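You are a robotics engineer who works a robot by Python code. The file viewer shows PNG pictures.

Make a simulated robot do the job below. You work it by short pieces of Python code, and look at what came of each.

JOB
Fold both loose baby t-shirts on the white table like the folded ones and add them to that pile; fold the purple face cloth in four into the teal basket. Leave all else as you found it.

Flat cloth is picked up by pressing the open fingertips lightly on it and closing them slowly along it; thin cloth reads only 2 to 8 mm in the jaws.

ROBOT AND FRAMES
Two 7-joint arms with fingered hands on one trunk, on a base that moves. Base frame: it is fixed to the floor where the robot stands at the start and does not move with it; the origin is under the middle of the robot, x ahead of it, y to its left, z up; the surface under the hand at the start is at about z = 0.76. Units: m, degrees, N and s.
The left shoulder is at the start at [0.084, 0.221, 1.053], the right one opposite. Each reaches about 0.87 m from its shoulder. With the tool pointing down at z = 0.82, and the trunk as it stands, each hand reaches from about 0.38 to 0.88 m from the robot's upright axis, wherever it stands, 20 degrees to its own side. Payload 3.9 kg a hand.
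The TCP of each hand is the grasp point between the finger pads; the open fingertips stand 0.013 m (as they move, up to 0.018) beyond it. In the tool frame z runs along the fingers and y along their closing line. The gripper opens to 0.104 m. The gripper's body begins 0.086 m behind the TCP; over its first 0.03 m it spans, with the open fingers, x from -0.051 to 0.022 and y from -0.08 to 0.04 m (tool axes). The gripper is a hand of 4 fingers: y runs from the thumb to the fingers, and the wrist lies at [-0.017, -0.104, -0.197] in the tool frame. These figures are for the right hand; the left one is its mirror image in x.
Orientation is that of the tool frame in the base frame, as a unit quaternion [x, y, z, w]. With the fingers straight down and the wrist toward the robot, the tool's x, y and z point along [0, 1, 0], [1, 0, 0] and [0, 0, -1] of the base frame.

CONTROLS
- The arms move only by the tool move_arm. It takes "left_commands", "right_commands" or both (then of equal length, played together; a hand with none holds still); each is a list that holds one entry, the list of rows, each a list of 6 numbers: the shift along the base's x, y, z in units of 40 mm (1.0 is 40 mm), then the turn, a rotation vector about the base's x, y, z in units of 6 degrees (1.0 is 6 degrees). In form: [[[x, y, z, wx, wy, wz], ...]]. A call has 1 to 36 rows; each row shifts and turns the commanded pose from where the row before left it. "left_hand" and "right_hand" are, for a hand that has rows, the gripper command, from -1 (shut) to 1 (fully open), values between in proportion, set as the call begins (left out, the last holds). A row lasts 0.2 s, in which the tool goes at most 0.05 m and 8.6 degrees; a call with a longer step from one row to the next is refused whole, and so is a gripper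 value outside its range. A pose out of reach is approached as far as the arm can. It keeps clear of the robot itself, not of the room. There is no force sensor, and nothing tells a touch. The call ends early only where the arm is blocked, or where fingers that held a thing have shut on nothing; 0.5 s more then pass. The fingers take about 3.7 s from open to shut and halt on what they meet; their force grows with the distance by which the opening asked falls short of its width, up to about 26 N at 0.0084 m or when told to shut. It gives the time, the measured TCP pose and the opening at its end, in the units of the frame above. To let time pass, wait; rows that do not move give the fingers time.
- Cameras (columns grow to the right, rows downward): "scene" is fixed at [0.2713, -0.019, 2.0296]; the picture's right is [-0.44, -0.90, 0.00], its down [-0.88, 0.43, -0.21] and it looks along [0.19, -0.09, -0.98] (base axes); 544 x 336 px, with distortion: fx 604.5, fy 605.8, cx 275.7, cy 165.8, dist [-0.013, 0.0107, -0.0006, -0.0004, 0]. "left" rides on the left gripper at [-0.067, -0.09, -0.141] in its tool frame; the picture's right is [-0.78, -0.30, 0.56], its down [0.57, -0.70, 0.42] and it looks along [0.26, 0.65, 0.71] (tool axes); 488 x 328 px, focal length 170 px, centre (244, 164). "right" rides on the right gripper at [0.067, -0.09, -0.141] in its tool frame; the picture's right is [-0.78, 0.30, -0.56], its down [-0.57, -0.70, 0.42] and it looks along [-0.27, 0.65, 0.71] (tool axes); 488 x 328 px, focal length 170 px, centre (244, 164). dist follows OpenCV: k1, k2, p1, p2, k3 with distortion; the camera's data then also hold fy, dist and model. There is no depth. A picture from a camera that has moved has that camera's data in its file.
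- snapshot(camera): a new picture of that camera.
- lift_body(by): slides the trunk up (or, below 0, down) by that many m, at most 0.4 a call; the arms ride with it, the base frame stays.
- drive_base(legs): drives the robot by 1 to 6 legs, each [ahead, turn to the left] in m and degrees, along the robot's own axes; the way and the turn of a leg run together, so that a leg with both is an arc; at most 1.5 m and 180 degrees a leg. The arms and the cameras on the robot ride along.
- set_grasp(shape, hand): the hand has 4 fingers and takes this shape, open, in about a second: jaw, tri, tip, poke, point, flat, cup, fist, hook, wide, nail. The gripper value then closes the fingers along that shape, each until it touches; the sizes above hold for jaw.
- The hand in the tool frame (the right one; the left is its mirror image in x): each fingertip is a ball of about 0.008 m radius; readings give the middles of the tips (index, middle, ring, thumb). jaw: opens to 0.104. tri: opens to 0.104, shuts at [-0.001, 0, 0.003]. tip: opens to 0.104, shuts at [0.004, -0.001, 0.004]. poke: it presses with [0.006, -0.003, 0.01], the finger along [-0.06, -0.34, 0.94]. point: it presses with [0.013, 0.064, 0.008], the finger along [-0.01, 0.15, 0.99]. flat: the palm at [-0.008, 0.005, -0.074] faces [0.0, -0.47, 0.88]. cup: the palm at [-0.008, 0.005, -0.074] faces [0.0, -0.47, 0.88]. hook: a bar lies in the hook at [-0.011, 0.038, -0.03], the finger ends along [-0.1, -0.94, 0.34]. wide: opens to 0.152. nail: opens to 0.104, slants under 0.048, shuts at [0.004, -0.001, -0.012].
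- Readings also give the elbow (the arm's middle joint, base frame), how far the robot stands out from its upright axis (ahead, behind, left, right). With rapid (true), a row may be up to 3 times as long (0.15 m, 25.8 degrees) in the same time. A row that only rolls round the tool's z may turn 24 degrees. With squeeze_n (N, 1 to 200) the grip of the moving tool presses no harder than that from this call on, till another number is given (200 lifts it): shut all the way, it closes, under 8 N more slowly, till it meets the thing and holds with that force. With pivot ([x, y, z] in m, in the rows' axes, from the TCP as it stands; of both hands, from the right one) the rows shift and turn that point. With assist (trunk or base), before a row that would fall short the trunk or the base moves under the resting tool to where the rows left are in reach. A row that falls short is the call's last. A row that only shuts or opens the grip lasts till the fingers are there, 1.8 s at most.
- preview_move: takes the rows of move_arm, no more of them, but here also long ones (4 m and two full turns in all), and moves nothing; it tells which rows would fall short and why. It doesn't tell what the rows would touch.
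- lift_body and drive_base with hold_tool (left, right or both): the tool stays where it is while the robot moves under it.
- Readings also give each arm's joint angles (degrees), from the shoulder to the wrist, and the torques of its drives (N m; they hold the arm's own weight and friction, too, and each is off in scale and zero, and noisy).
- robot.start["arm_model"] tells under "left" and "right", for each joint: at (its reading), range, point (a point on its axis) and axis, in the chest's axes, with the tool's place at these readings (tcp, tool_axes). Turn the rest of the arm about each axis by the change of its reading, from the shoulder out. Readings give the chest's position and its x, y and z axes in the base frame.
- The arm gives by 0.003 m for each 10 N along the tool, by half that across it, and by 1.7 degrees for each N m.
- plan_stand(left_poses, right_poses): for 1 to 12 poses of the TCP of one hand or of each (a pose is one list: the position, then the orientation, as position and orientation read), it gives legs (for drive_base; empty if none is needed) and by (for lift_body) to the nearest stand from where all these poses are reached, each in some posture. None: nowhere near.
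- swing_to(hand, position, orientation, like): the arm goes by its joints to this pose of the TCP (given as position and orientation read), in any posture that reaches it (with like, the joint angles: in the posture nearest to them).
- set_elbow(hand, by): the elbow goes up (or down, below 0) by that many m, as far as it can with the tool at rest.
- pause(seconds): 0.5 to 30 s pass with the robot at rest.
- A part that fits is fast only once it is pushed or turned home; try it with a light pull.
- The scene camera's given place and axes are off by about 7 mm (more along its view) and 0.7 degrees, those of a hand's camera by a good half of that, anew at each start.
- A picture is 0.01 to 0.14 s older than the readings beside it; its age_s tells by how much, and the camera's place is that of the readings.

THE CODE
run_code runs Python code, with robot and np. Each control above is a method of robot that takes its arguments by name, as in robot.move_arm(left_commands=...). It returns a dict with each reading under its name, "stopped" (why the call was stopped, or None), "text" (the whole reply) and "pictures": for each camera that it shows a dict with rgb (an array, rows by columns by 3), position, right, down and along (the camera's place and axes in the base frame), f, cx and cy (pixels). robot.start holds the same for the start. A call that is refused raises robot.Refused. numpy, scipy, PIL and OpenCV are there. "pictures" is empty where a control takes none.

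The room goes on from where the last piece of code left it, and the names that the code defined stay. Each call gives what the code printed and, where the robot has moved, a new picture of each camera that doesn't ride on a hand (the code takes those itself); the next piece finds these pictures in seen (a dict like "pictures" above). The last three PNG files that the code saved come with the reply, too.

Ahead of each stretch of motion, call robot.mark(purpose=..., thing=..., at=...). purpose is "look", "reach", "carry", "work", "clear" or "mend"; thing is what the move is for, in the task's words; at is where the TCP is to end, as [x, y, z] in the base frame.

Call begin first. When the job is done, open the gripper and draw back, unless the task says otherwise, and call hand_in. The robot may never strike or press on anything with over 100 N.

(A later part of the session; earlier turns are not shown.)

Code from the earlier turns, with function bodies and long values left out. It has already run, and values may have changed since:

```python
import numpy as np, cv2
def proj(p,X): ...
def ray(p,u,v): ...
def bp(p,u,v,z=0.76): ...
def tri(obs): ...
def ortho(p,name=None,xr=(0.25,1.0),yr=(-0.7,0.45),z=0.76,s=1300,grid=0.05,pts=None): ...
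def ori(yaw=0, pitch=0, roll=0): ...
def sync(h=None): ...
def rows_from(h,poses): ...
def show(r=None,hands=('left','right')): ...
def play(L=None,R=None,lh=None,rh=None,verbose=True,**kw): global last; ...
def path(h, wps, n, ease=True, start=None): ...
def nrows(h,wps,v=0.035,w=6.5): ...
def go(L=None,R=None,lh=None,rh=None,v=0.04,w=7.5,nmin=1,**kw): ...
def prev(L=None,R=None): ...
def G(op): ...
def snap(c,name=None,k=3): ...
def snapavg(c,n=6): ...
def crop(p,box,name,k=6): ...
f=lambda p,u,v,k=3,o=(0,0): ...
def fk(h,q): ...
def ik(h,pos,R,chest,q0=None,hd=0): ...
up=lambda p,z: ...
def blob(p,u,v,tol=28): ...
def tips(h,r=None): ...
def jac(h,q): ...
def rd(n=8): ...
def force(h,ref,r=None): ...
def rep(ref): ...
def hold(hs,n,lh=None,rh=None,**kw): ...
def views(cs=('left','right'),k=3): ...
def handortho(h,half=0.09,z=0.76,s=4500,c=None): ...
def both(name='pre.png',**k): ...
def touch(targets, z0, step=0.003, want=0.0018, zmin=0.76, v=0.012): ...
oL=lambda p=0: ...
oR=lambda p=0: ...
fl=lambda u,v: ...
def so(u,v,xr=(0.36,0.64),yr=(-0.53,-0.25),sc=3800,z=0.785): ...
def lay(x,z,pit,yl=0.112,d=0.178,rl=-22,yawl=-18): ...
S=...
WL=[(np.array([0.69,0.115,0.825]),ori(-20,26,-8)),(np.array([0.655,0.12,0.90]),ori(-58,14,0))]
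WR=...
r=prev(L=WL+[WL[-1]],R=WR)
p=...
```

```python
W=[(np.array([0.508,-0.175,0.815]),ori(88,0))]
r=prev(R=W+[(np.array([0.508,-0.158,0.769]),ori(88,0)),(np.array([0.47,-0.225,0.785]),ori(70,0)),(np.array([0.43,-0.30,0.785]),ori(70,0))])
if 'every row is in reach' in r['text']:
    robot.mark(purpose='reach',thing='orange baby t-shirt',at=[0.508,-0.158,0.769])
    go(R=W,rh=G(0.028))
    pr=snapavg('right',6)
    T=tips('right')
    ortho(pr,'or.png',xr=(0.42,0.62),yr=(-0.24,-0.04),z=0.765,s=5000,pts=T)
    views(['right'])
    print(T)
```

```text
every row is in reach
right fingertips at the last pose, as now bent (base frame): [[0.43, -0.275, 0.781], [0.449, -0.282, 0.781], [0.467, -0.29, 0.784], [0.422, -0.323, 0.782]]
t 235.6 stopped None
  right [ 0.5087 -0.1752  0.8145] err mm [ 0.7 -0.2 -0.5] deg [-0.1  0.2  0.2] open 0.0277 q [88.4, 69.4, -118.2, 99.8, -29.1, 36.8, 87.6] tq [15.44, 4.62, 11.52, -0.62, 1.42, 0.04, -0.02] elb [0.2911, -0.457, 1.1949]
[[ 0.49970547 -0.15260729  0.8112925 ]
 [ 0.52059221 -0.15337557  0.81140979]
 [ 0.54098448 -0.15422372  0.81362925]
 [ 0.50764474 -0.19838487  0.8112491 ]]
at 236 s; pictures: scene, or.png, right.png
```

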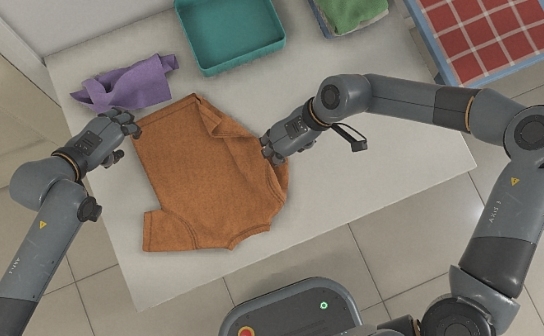

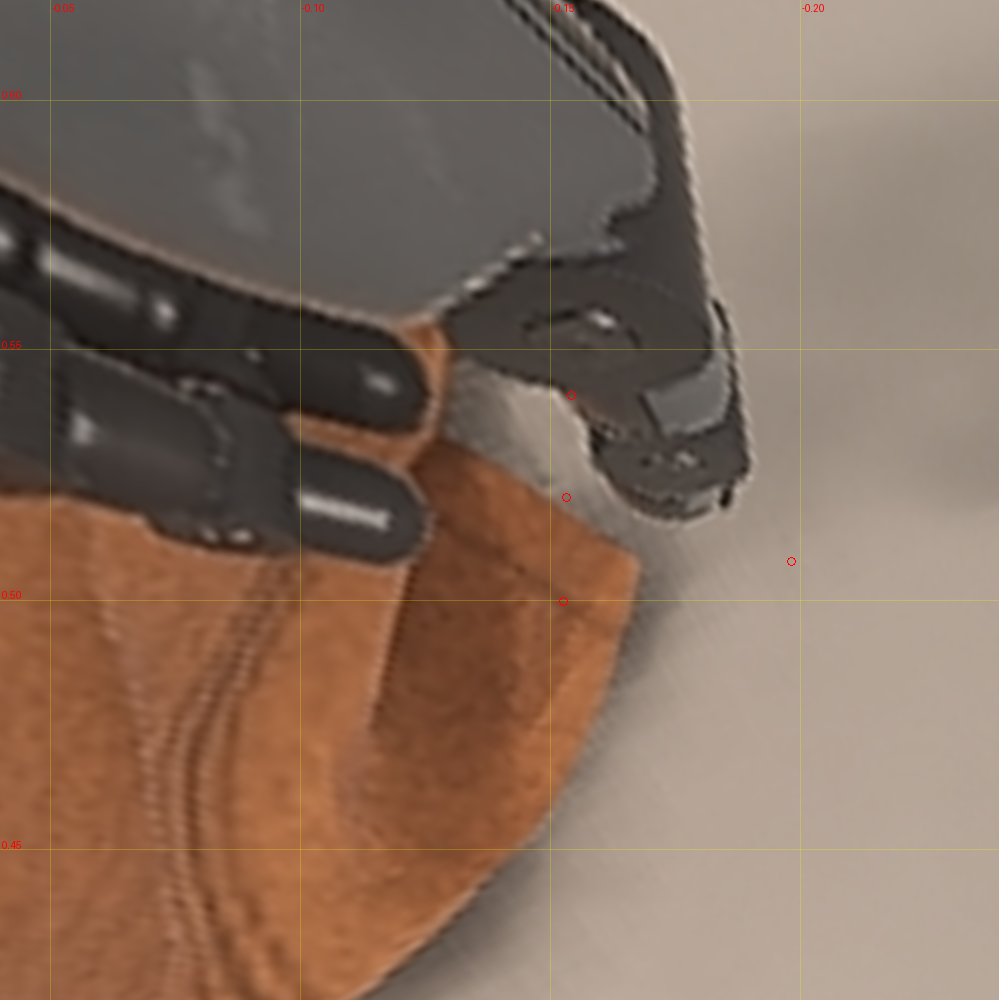

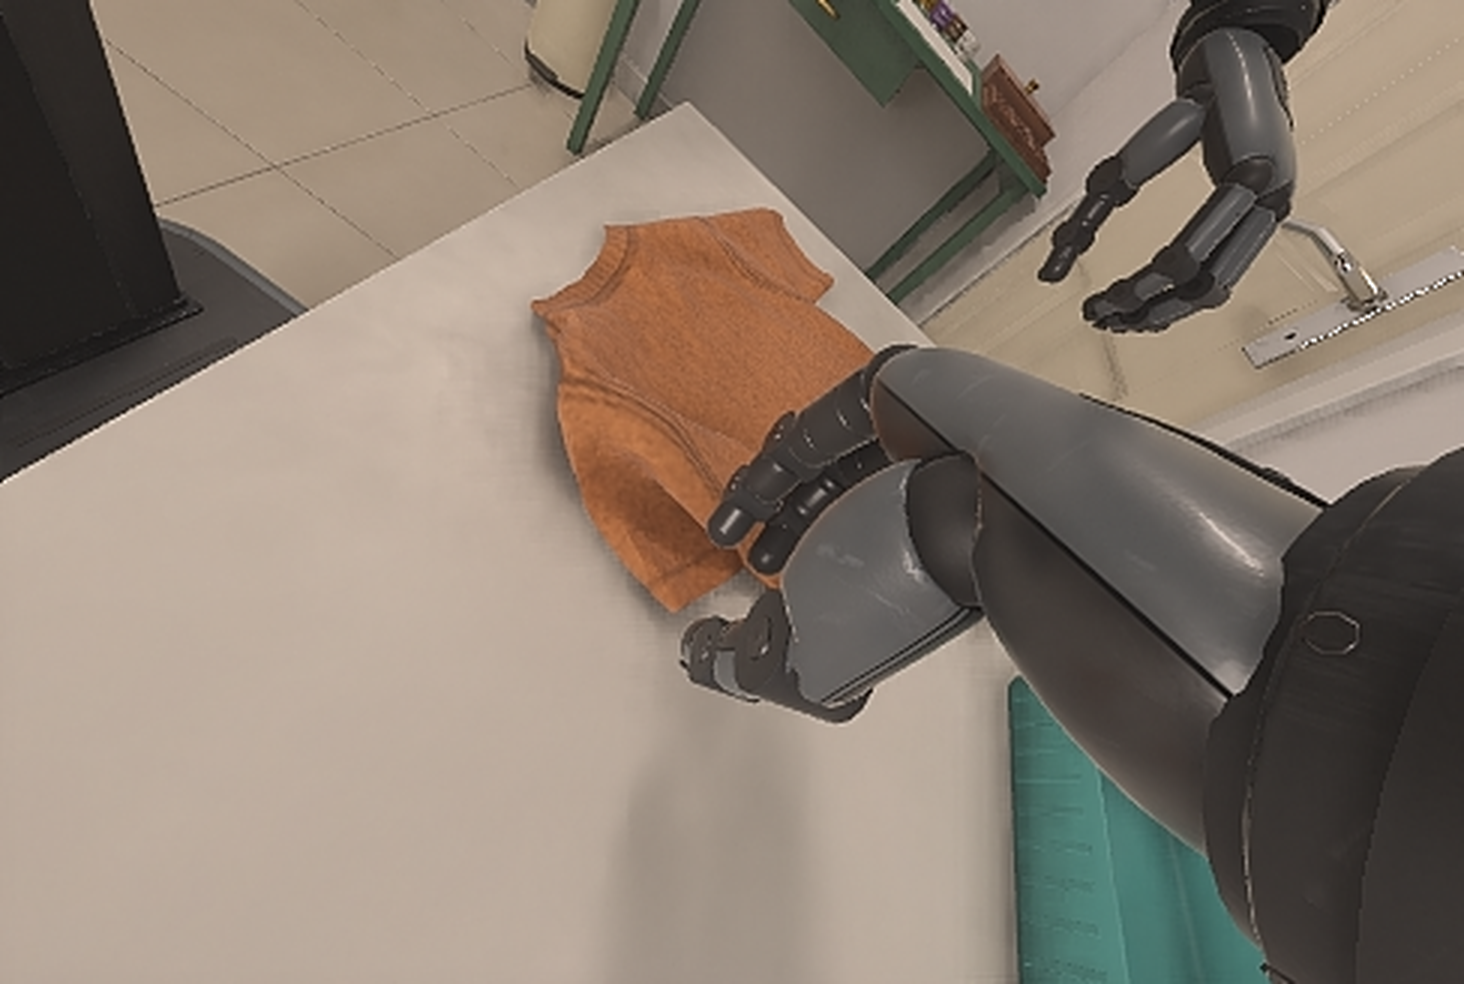

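```python
o=ori(88,0)
go(R=[(np.array([0.499,-0.160,0.79]),o),(np.array([0.498,-0.1555,0.776]),o),(np.array([0.498,-0.1555,0.768]),o)],v=0.014)
hold('r',1,None,-1)
views(['right'])
```

```text
t 237.0 stopped None
  right [ 0.4988 -0.1544  0.7713] err mm [0.8 1.1 3.3] deg [0.2 0.1 0.2] open 0.0279 q [83.0, 64.5, -117.5, 98.5, -29.0, 31.2, 86.1] tq [13.28, 4.6, 8.23, -0.88, 0.39, -0.25, -0.09] elb [0.3058, -0.449, 1.169]
t 239.2 stopped None
  right [ 0.4989 -0.1534  0.7717] err mm [0.9 2.1 3.7] deg [ 0.2 -0.1  0.2] open 0.0 q [83.1, 64.6, -117.5, 98.7, -29.2, 30.9, 86.2] tq [13.22, 4.63, 6.3, -1.39, 0.01, -0.11, -0.02] elb [0.3058, -0.448, 1.1691]
at 239 s; pictures: scene, right.png
```

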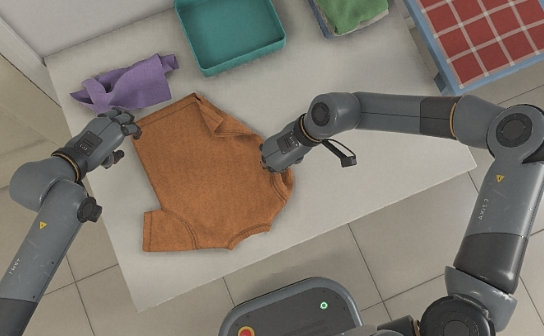

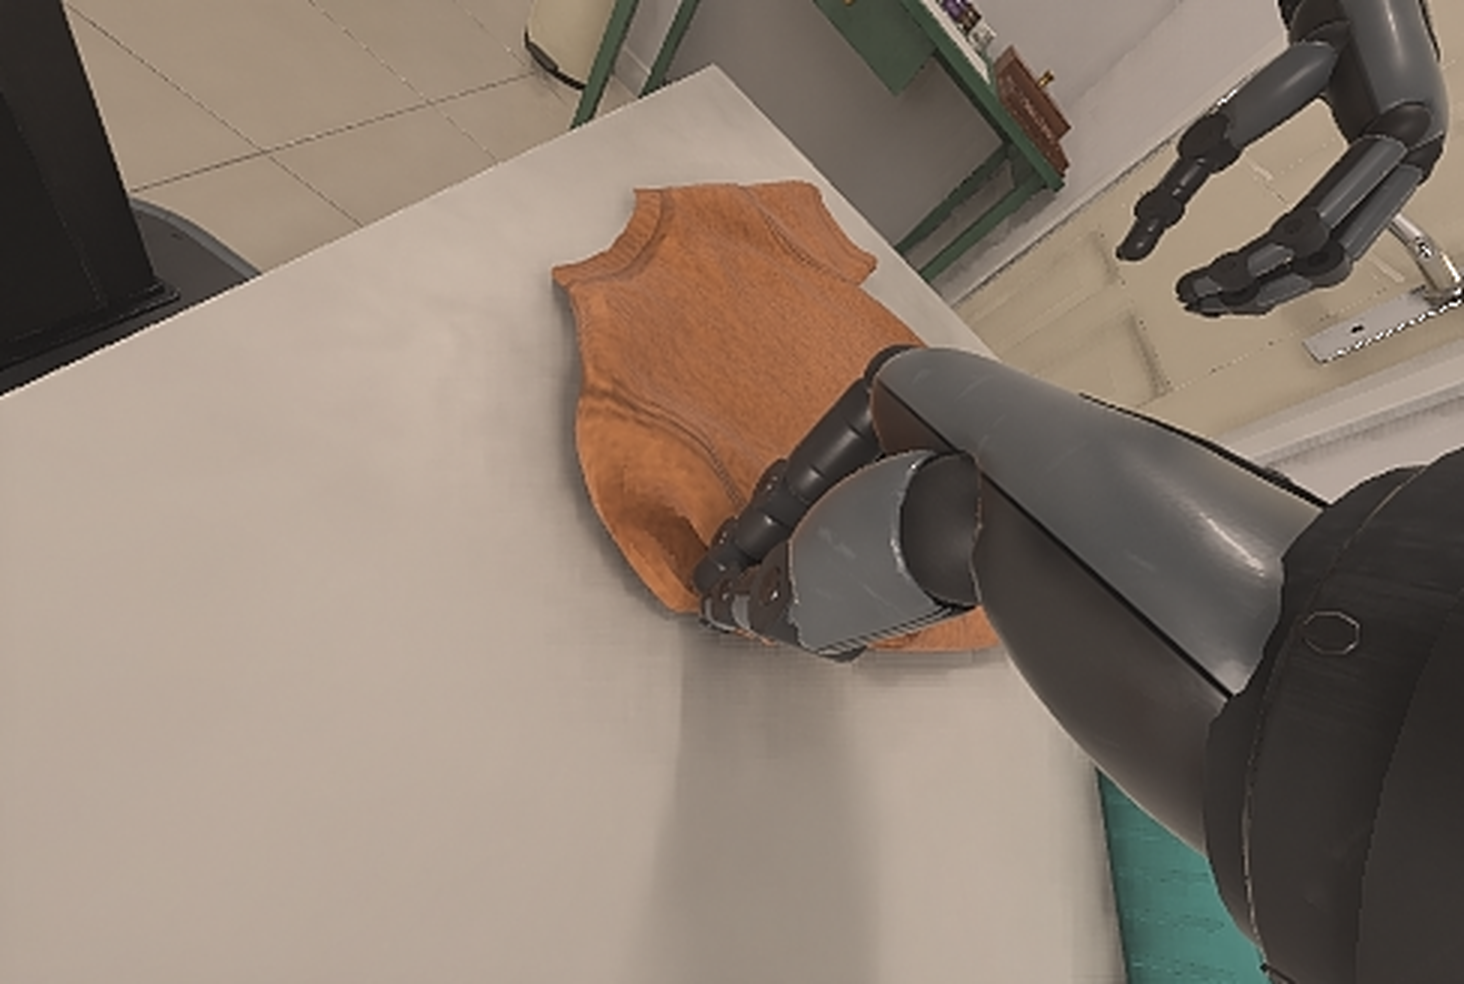

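```python
robot.mark(purpose='work',thing='orange baby t-shirt',at=[0.462,-0.222,0.783])
go(R=[(np.array([0.496,-0.16,0.782]),ori(88,0)),(np.array([0.462,-0.222,0.783]),ori(72,3))],v=0.02)
p=snapavg('scene',4)
ortho(p,'o.png',xr=(0.3,0.8),yr=(-0.35,0.25),s=2200)
views(['right'])
```

```text
t 240.9 stopped None
  right [ 0.4629 -0.2221  0.7835] err mm [ 0.9 -0.1  0.5] deg [ 0.2 -0.  -0.1] open 0.0 q [78.0, 83.9, -117.7, 111.6, -28.1, 22.9, 85.9] tq [12.83, 5.23, 9.52, 0.97, 0.72, 0.09, 0.04] elb [0.222, -0.5, 1.1829]
at 241 s; pictures: scene, o.png, right.png
```

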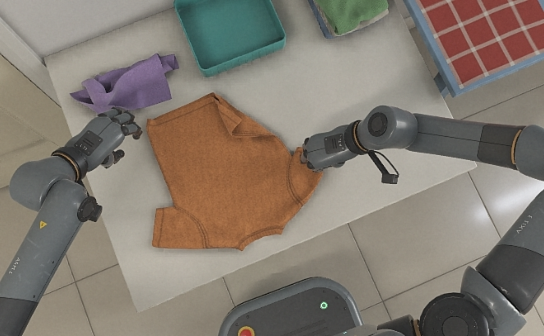

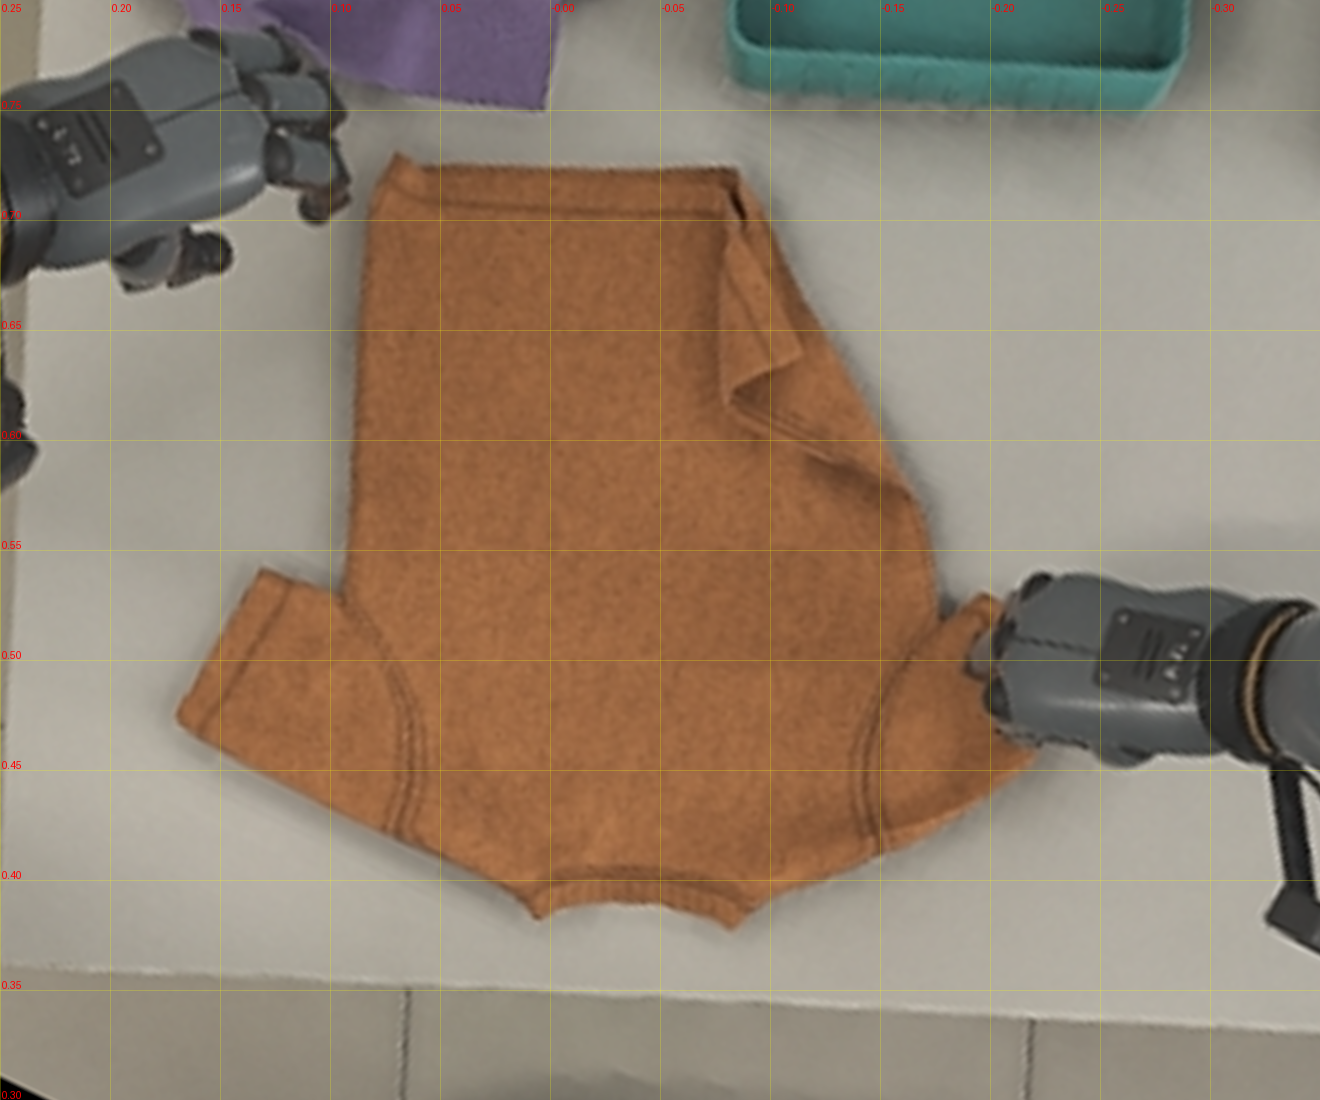

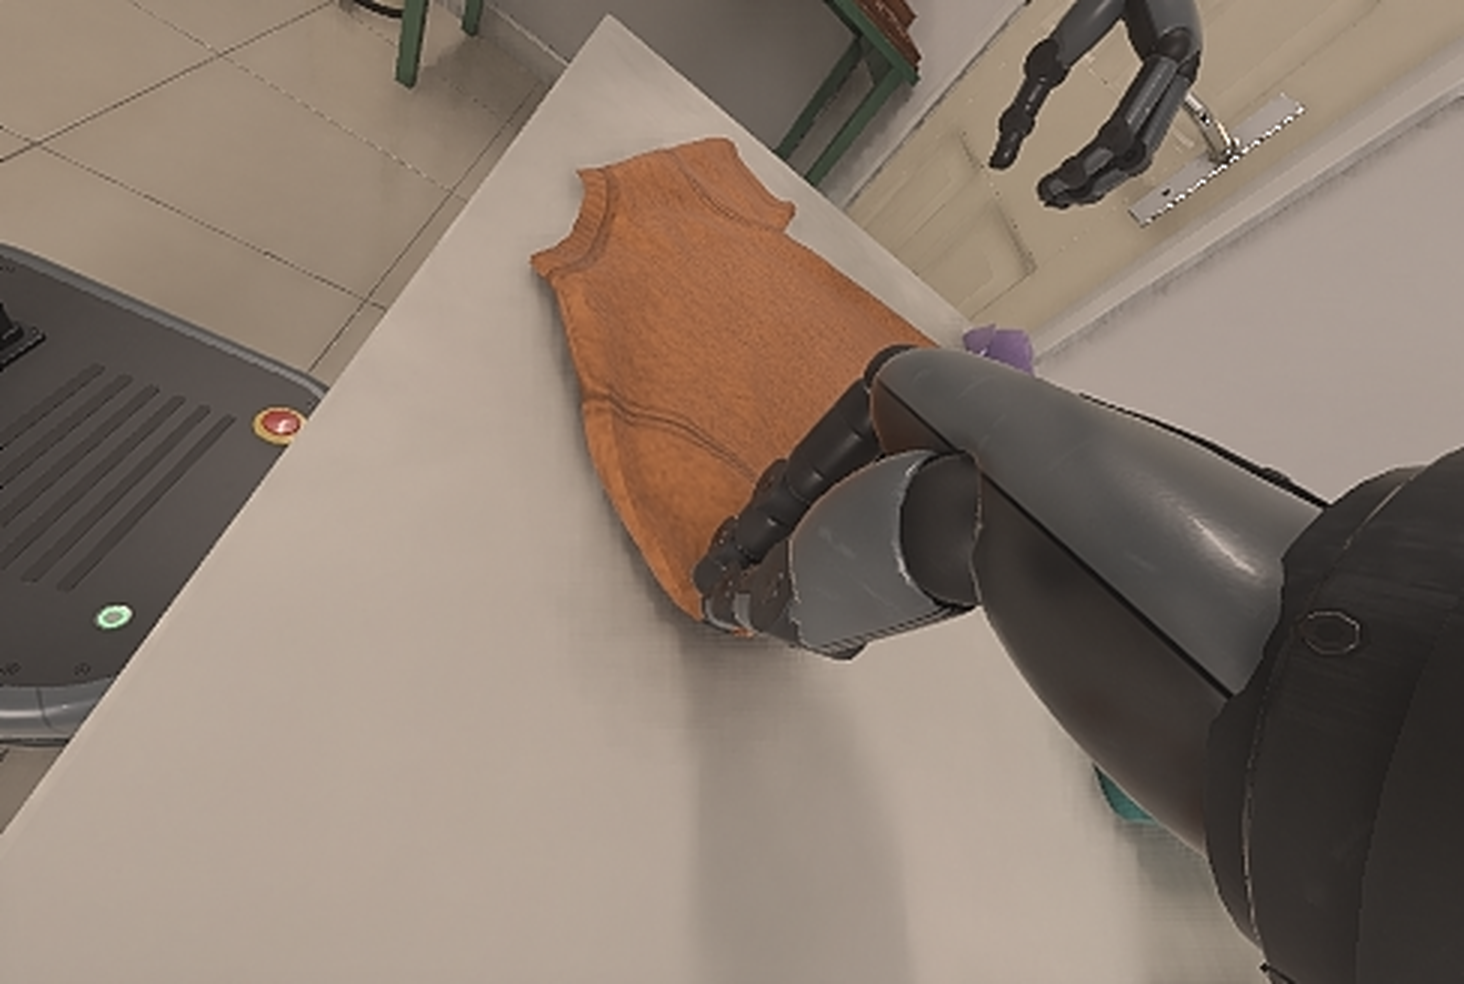

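```python
WR=[(np.array([0.438,-0.262,0.783]),ori(72,3))]
WL=[(np.array([0.622,-0.115,0.845]),ori(-88,0))]
r=prev(L=WL,R=WR)
if 'every row is in reach' in r['text']:
    robot.mark(purpose='work',thing='orange baby t-shirt',at=[0.438,-0.262,0.783])
    go(L=WL,R=WR,lh=G(0.028))
    p=snapavg('scene',4)
    ortho(p,'o.png',xr=(0.3,0.8),yr=(-0.35,0.25),s=2200)
    views(['left','right'])
```

```text
every row is in reach
left fingertips at the last pose, as now bent (base frame): [[0.614, -0.137, 0.841], [0.634, -0.137, 0.841], [0.654, -0.137, 0.844], [0.622, -0.091, 0.842]]
right fingertips at the last pose, as now bent (base frame): [[0.432, -0.259, 0.78], [0.451, -0.26, 0.778], [0.466, -0.271, 0.783], [0.438, -0.268, 0.779]]
t 243.1 stopped None
  left [ 0.6229 -0.115   0.8447] err mm [ 0.9  0.  -0.3] deg [ 0.1  0.  -0.2] open 0.0277 q [65.3, 34.5, -63.2, 87.0, 88.0, -57.0, -25.7] tq [17.86, 3.58, 8.31, 0.99, -0.37, 0.5, -0.1] elb [0.4209, 0.269, 1.0601]
  right [ 0.4389 -0.2621  0.7826] err mm [ 0.9 -0.1 -0.4] deg [ 0.2  0.1 -0.1] open 0.0 q [74.5, 91.4, -117.0, 113.3, -27.6, 26.6, 79.7] tq [11.57, 4.65, 9.43, 0.54, 0.76, 0.29, 0.05] elb [0.185, -0.5123, 1.1869]
at 243 s; pictures: scene, o.png, left.png, right.png
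```

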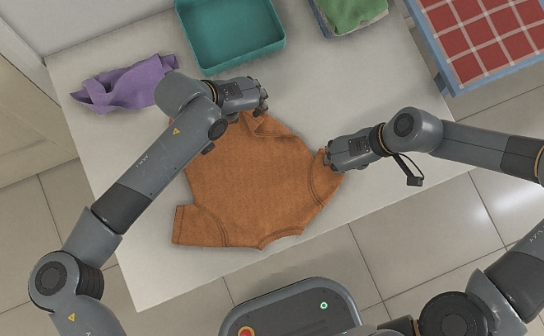

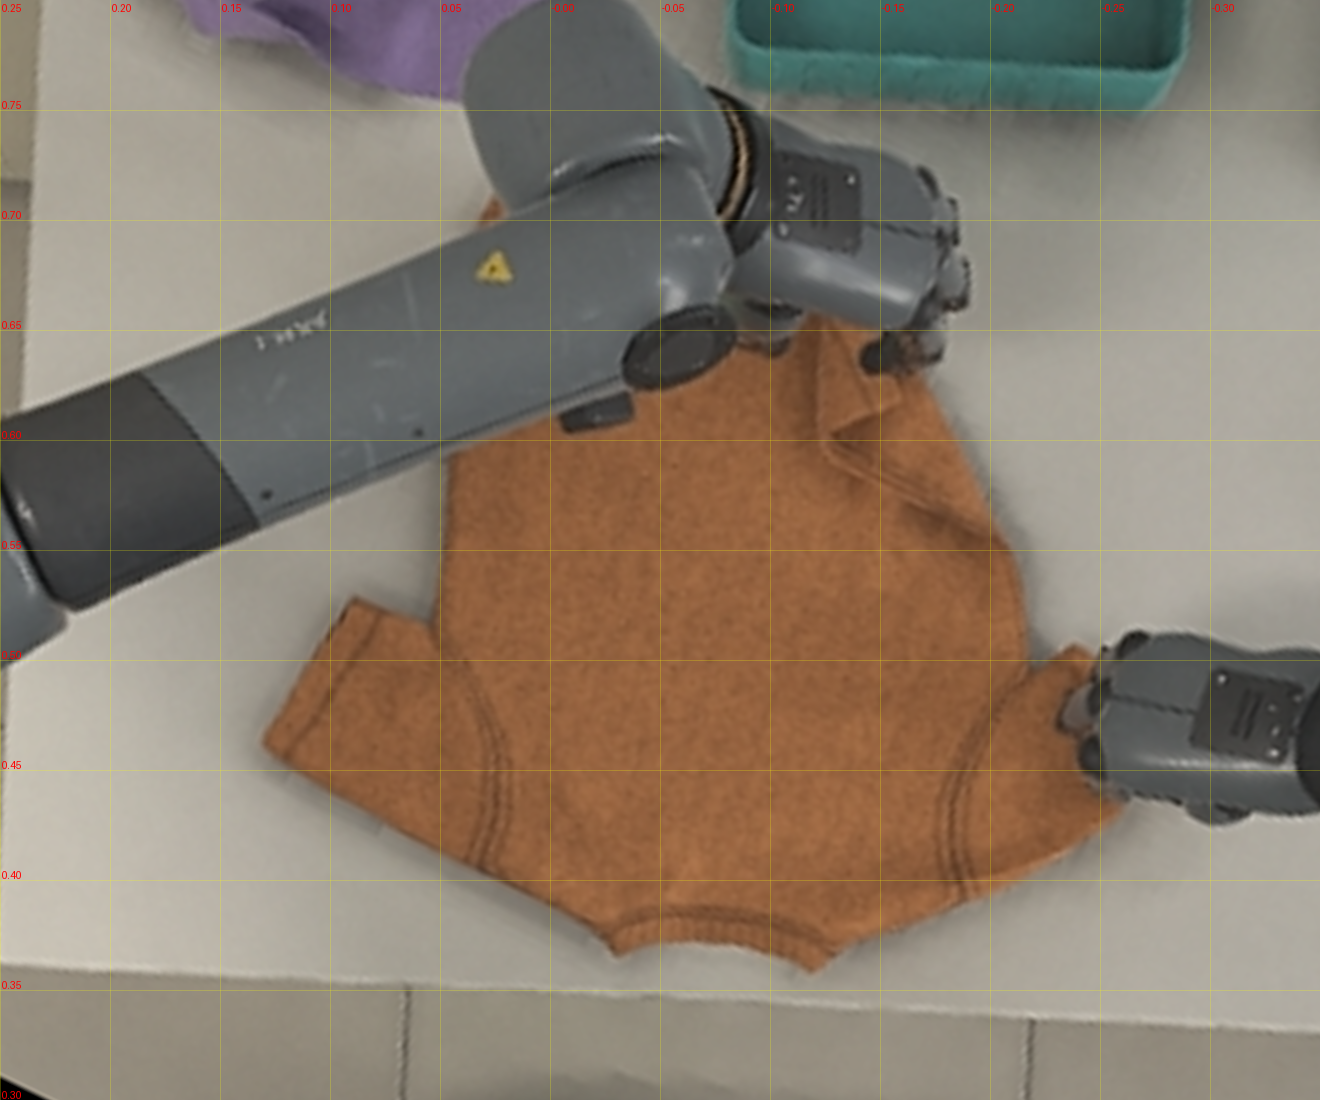

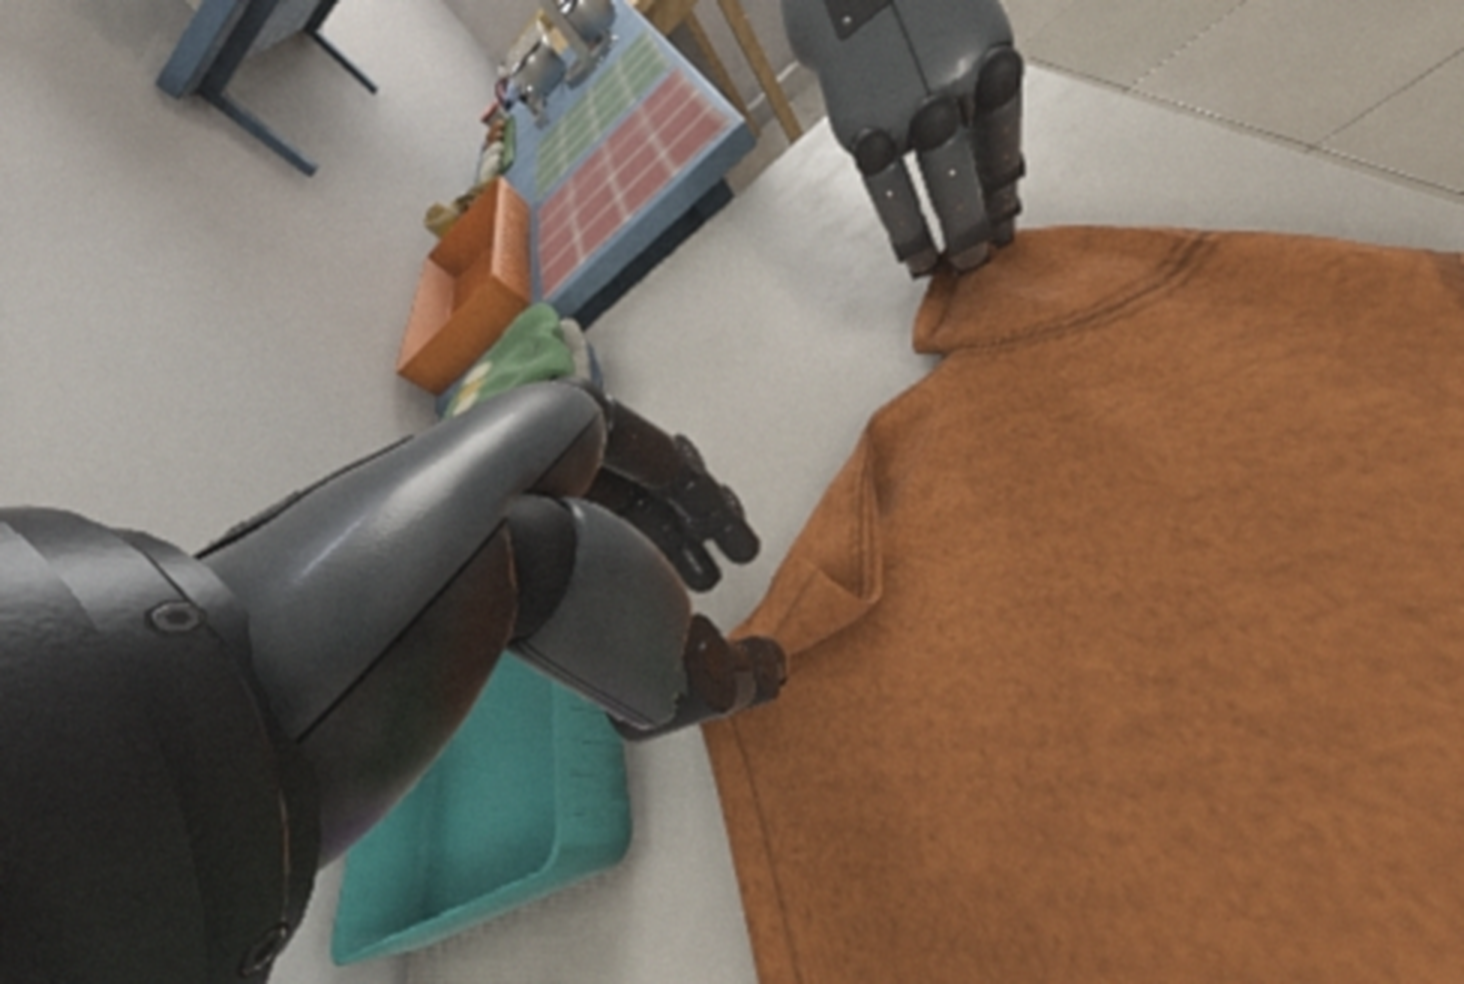

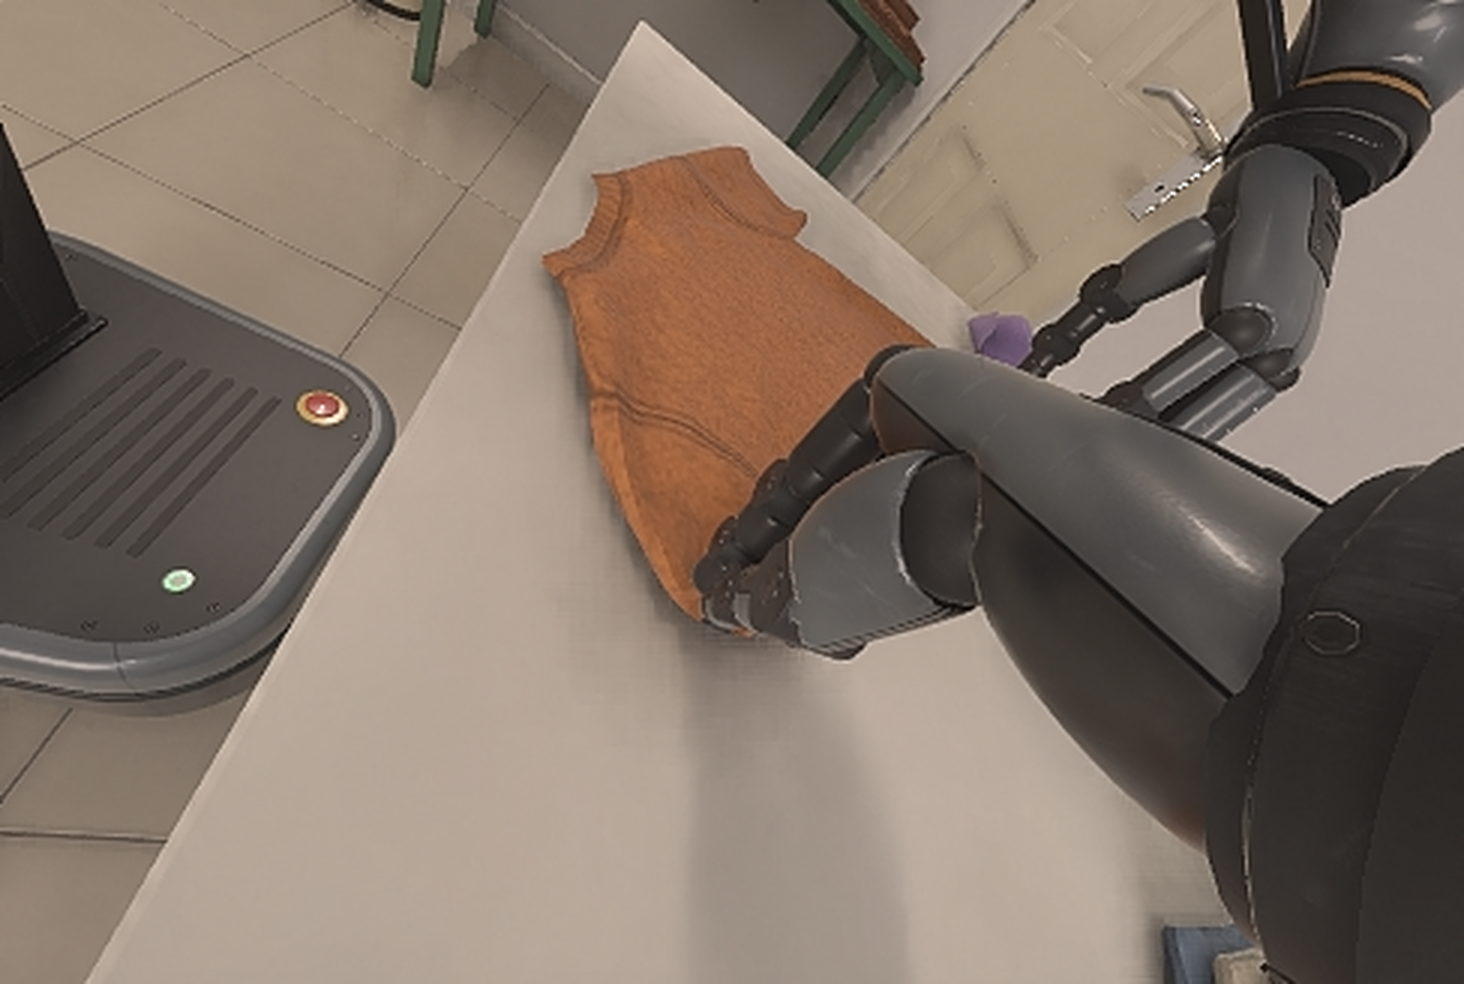

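```python
pl=snapavg('left',10); p=snapavg('scene',8)
crop(pl,(230,130,320,240),'l.png',11)
crop(p,(230,100,310,160),'s.png',15)
```

```text
at 243 s; pictures: l.png, s.png
```

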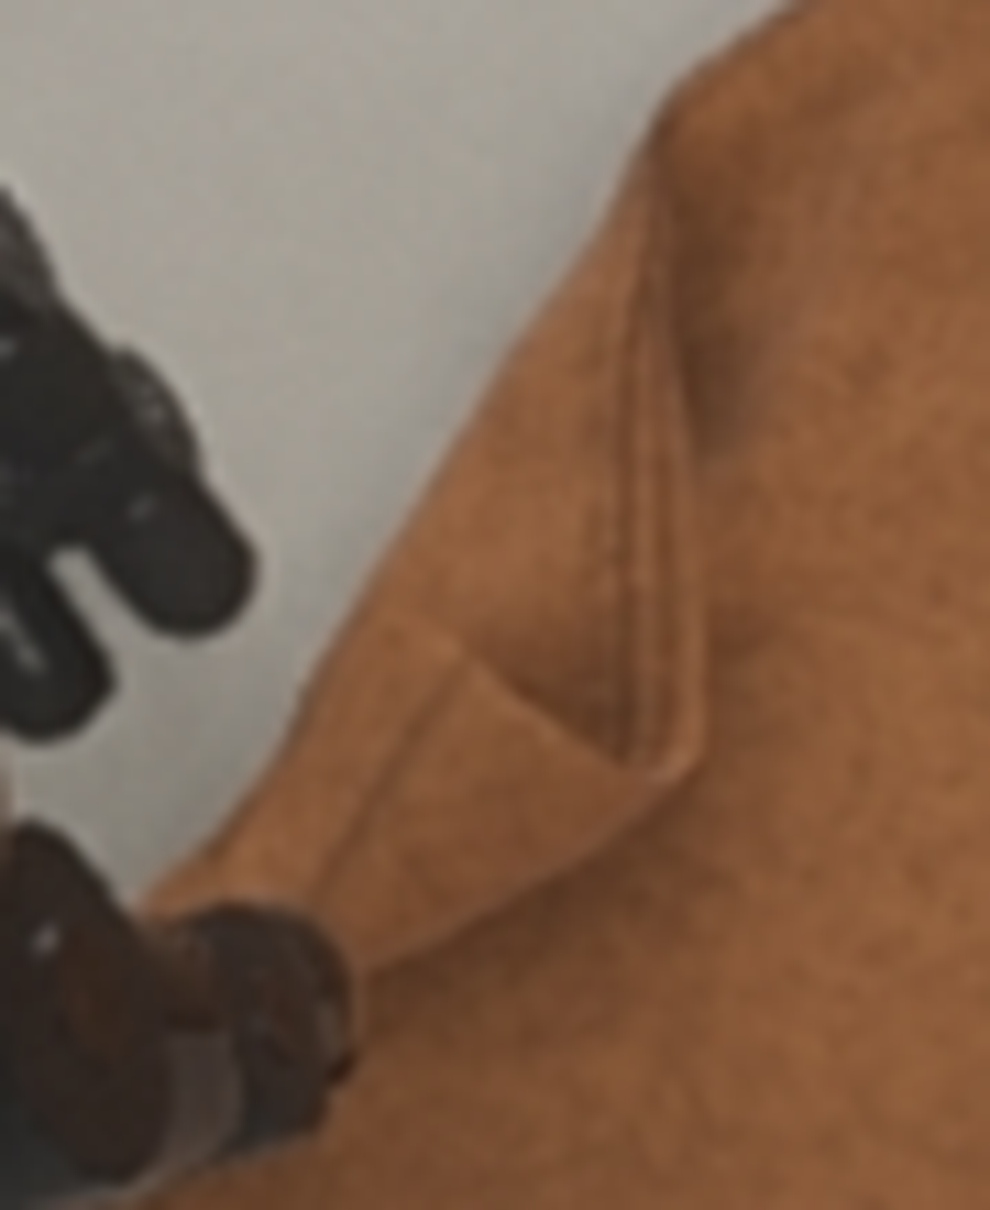

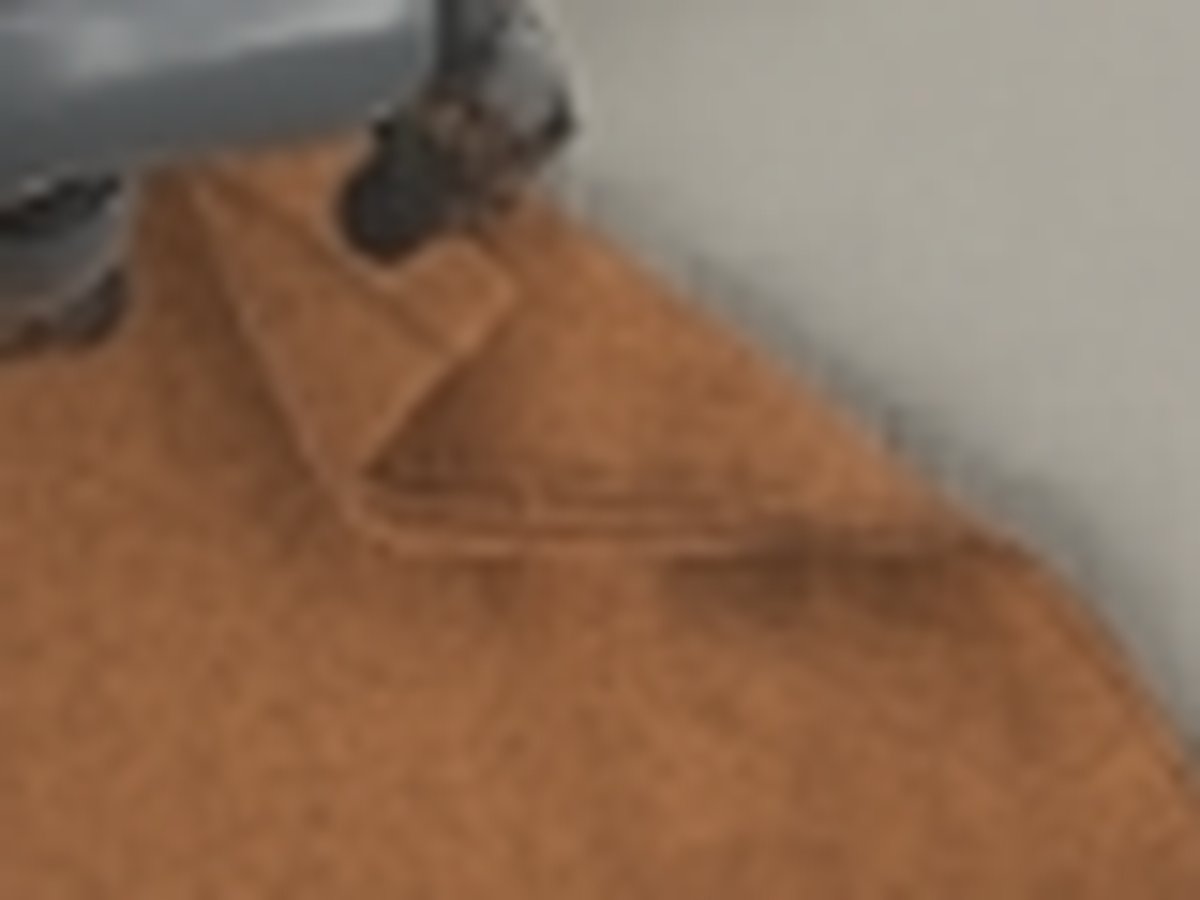

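```python
fl=lambda u,v:f(pl,u,v,11,(230,130)); fs=lambda u,v:f(p,u,v,15,(230,100))
print('A',tri([fl(392,608),fs(520,292)]))
print('stitch',tri([fl(462,660),fs(462,350)]))
print('bend inner',tri([fl(628,765),fs(365,478)]))
print('bend outer',tri([fl(700,755),fs(385,545)]))
print('outer fold',tri([fl(660,125),fs(1030,558)]))
T=tips('left'); print(T)
print('index tip scene',np.round(bp(p,230+385/15,100+210/15,T[0][2]),4))
print('armpit', tri([f(pl,945,357),f(p,313.5,158.5,1)]))
```

```text
A (array([ 0.61589084, -0.15835645,  0.77334648]), [array([ 1.1, -0.5]), array([-0.4, -0.7])])
stitch (array([ 0.61153889, -0.14741708,  0.77093577]), [array([ 0.6, -0.3]), array([-0.2, -0.4])])
bend inner (array([ 0.60124776, -0.12729191,  0.76253287]), [array([-0.3,  0.1]), array([0.1, 0.2])])
bend outer (array([ 0.59304169, -0.12616704,  0.75663998]), [array([ 0.1, -0. ]), array([ 0. , -0.1])])
outer fold (array([ 0.55088048, -0.20906536,  0.76367981]), [array([ 1.4, -0.3]), array([-0.1, -1.1])])
[[ 0.6146115  -0.13736857  0.84065553]
 [ 0.63537208 -0.135805    0.84135799]
 [ 0.65499097 -0.1360859   0.84555681]
 [ 0.62248953 -0.09279541  0.8415444 ]]
index tip scene [ 0.6129 -0.1399  0.8407]
armpit (array([ 0.49705992, -0.22013878,  0.7578136 ]), [array([ 3.7, -0.5]), array([ 0.2, -2.6])])
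at 243 s; pictures: none, as the robot has not moved
```

```python
oA=ori(-88,-22)
W=[(np.array([0.624,-0.148,0.812]),ori(-88,-16)),(np.array([0.625,-0.155,0.79]),oA),(np.array([0.625,-0.152,0.785]),oA),(np.array([0.625,-0.143,0.785]),oA)]
r=prev(L=W+[(np.array([0.685,-0.222,0.785]),ori(-88,0))])
if 'every row is in reach' in r['text']:
    robot.mark(purpose='reach',thing='orange baby t-shirt',at=[0.625,-0.143,0.785])
    go(L=W,v=0.018)
    print(tips('left'))
    pl=snapavg('left',8)
    crop(pl,(205,140,315,260),'l.png',9)
```

```text
left hand would fall short: row 5 (row 5: the arm is stretched; short by 0.019 m and 4.0 degrees; the last pose is in reach with the trunk moved by -0.05 m; with assist the robot looks for a place from which the rows are in reach)
left fingertips at the last pose, as now bent (base frame): [[0.677, -0.243, 0.781], [0.697, -0.242, 0.781], [0.717, -0.243, 0.785], [0.685, -0.2, 0.782]]
at 243 s; pictures: scene
```

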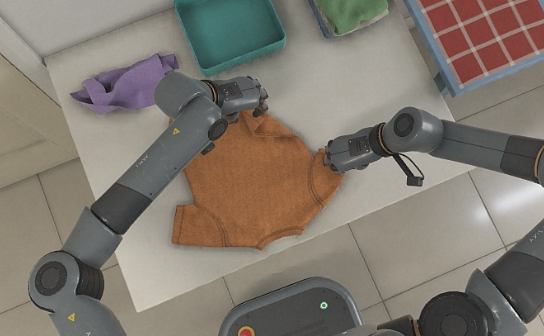

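```python
r=prev(L=W+[(np.array([0.688,-0.218,0.79]),ori(-75,16))])
if 'every row is in reach' in r['text']:
    robot.mark(purpose='reach',thing='orange baby t-shirt',at=[0.625,-0.143,0.785])
    go(L=W,v=0.018)
    print(tips('left'))
    pl=snapavg('left',8)
    crop(pl,(205,140,315,260),'l.png',9)
    p=snapavg('scene',4)
    crop(p,(230,90,320,160),'s.png',13)
```

```text
every row is in reach
left fingertips at the last pose, as now bent (base frame): [[0.685, -0.241, 0.792], [0.705, -0.235, 0.792], [0.724, -0.23, 0.796], [0.683, -0.198, 0.781]]
t 244.8 stopped None
  left [ 0.6252 -0.1436  0.7845] err mm [ 0.2 -0.6 -0.5] deg [0.  0.2 0. ] open 0.0277 q [74.7, 13.7, -74.2, 61.7, 82.6, -67.9, -22.8] tq [18.04, 4.15, 6.66, 0.57, -0.64, 0.25, -0.1] elb [0.4268, 0.153, 1.068]
[[ 0.61683589 -0.16289148  0.77252961]
 [ 0.63760591 -0.16158604  0.77344713]
 [ 0.65729045 -0.16330257  0.77693747]
 [ 0.62474895 -0.12182374  0.78986292]]
at 245 s; pictures: scene, l.png, s.png
```

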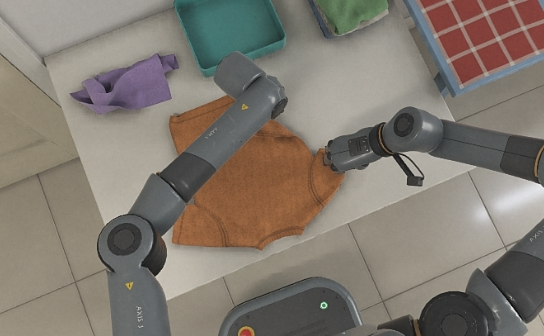

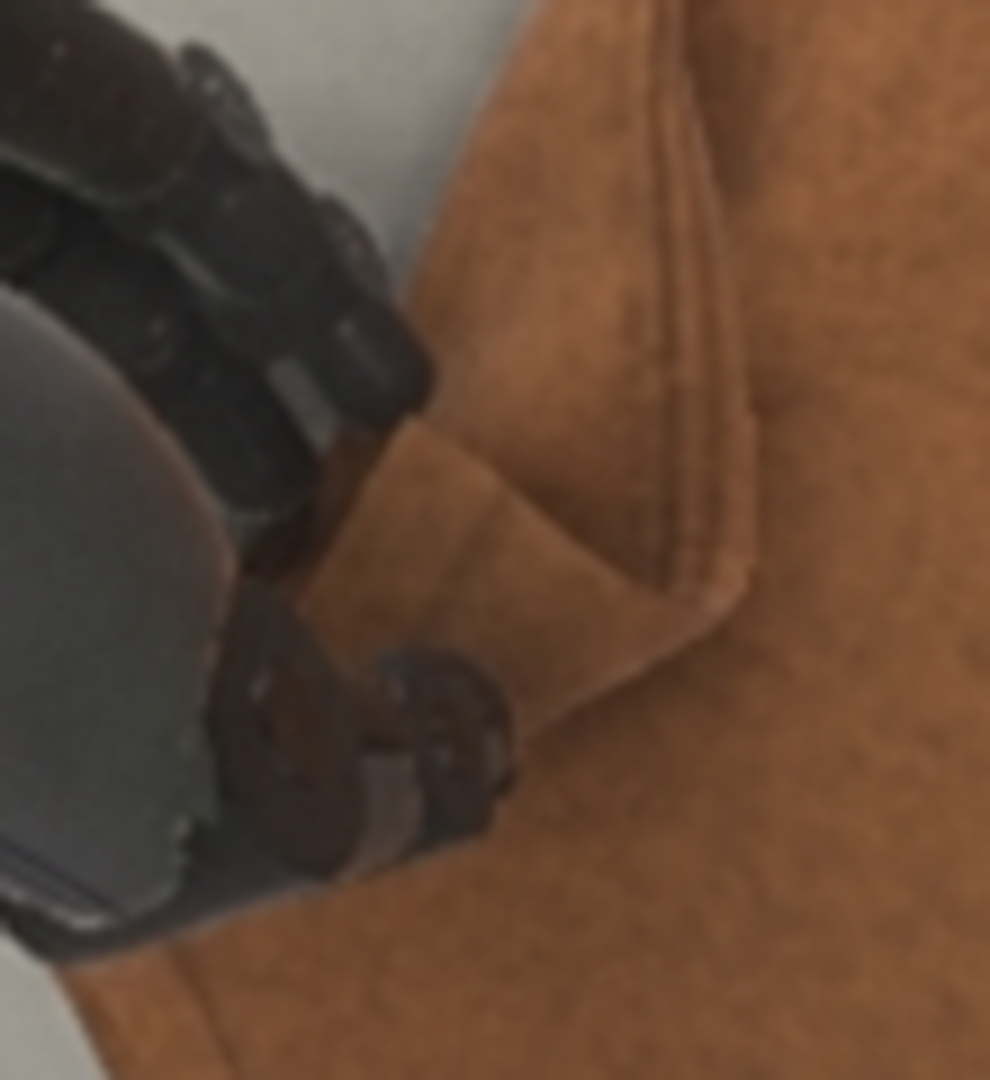

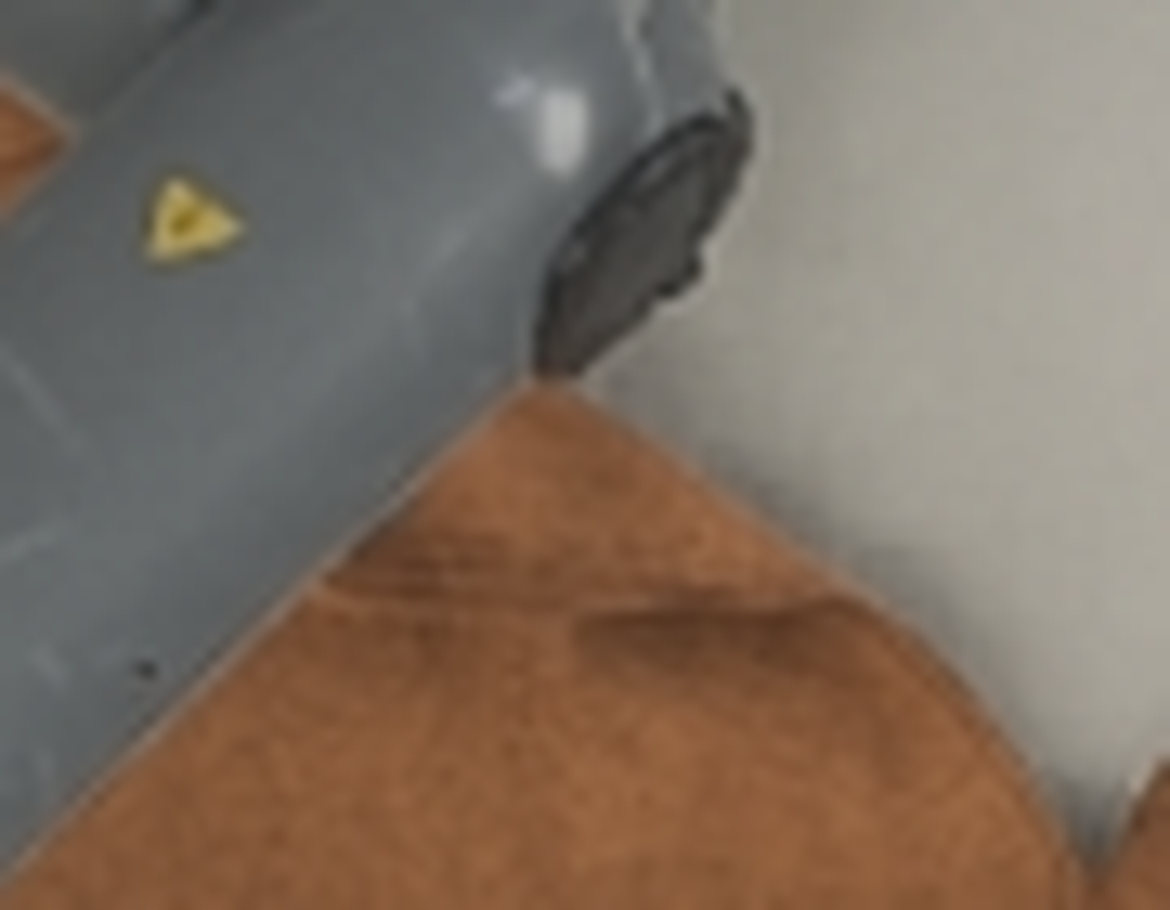

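```python
Lp=path('left',[(np.array([0.625,-0.141,0.7815]),oA)],6,ease=False)
play(L=Lp,lh=-1)
pl=snapavg('left',6)
crop(pl,(205,140,315,260),'l.png',9)
```

```text
t 247.9 stopped None
  left [ 0.6258 -0.1415  0.781 ] err mm [ 0.8 -0.5 -0.5] deg [0.  0.2 0. ] open 0.0 q [74.4, 13.8, -74.3, 61.6, 82.5, -67.7, -23.0] tq [17.63, 3.43, 6.19, 0.4, -0.68, 0.25, -0.13] elb [0.427, 0.1538, 1.0661]
at 248 s; pictures: scene, l.png
```

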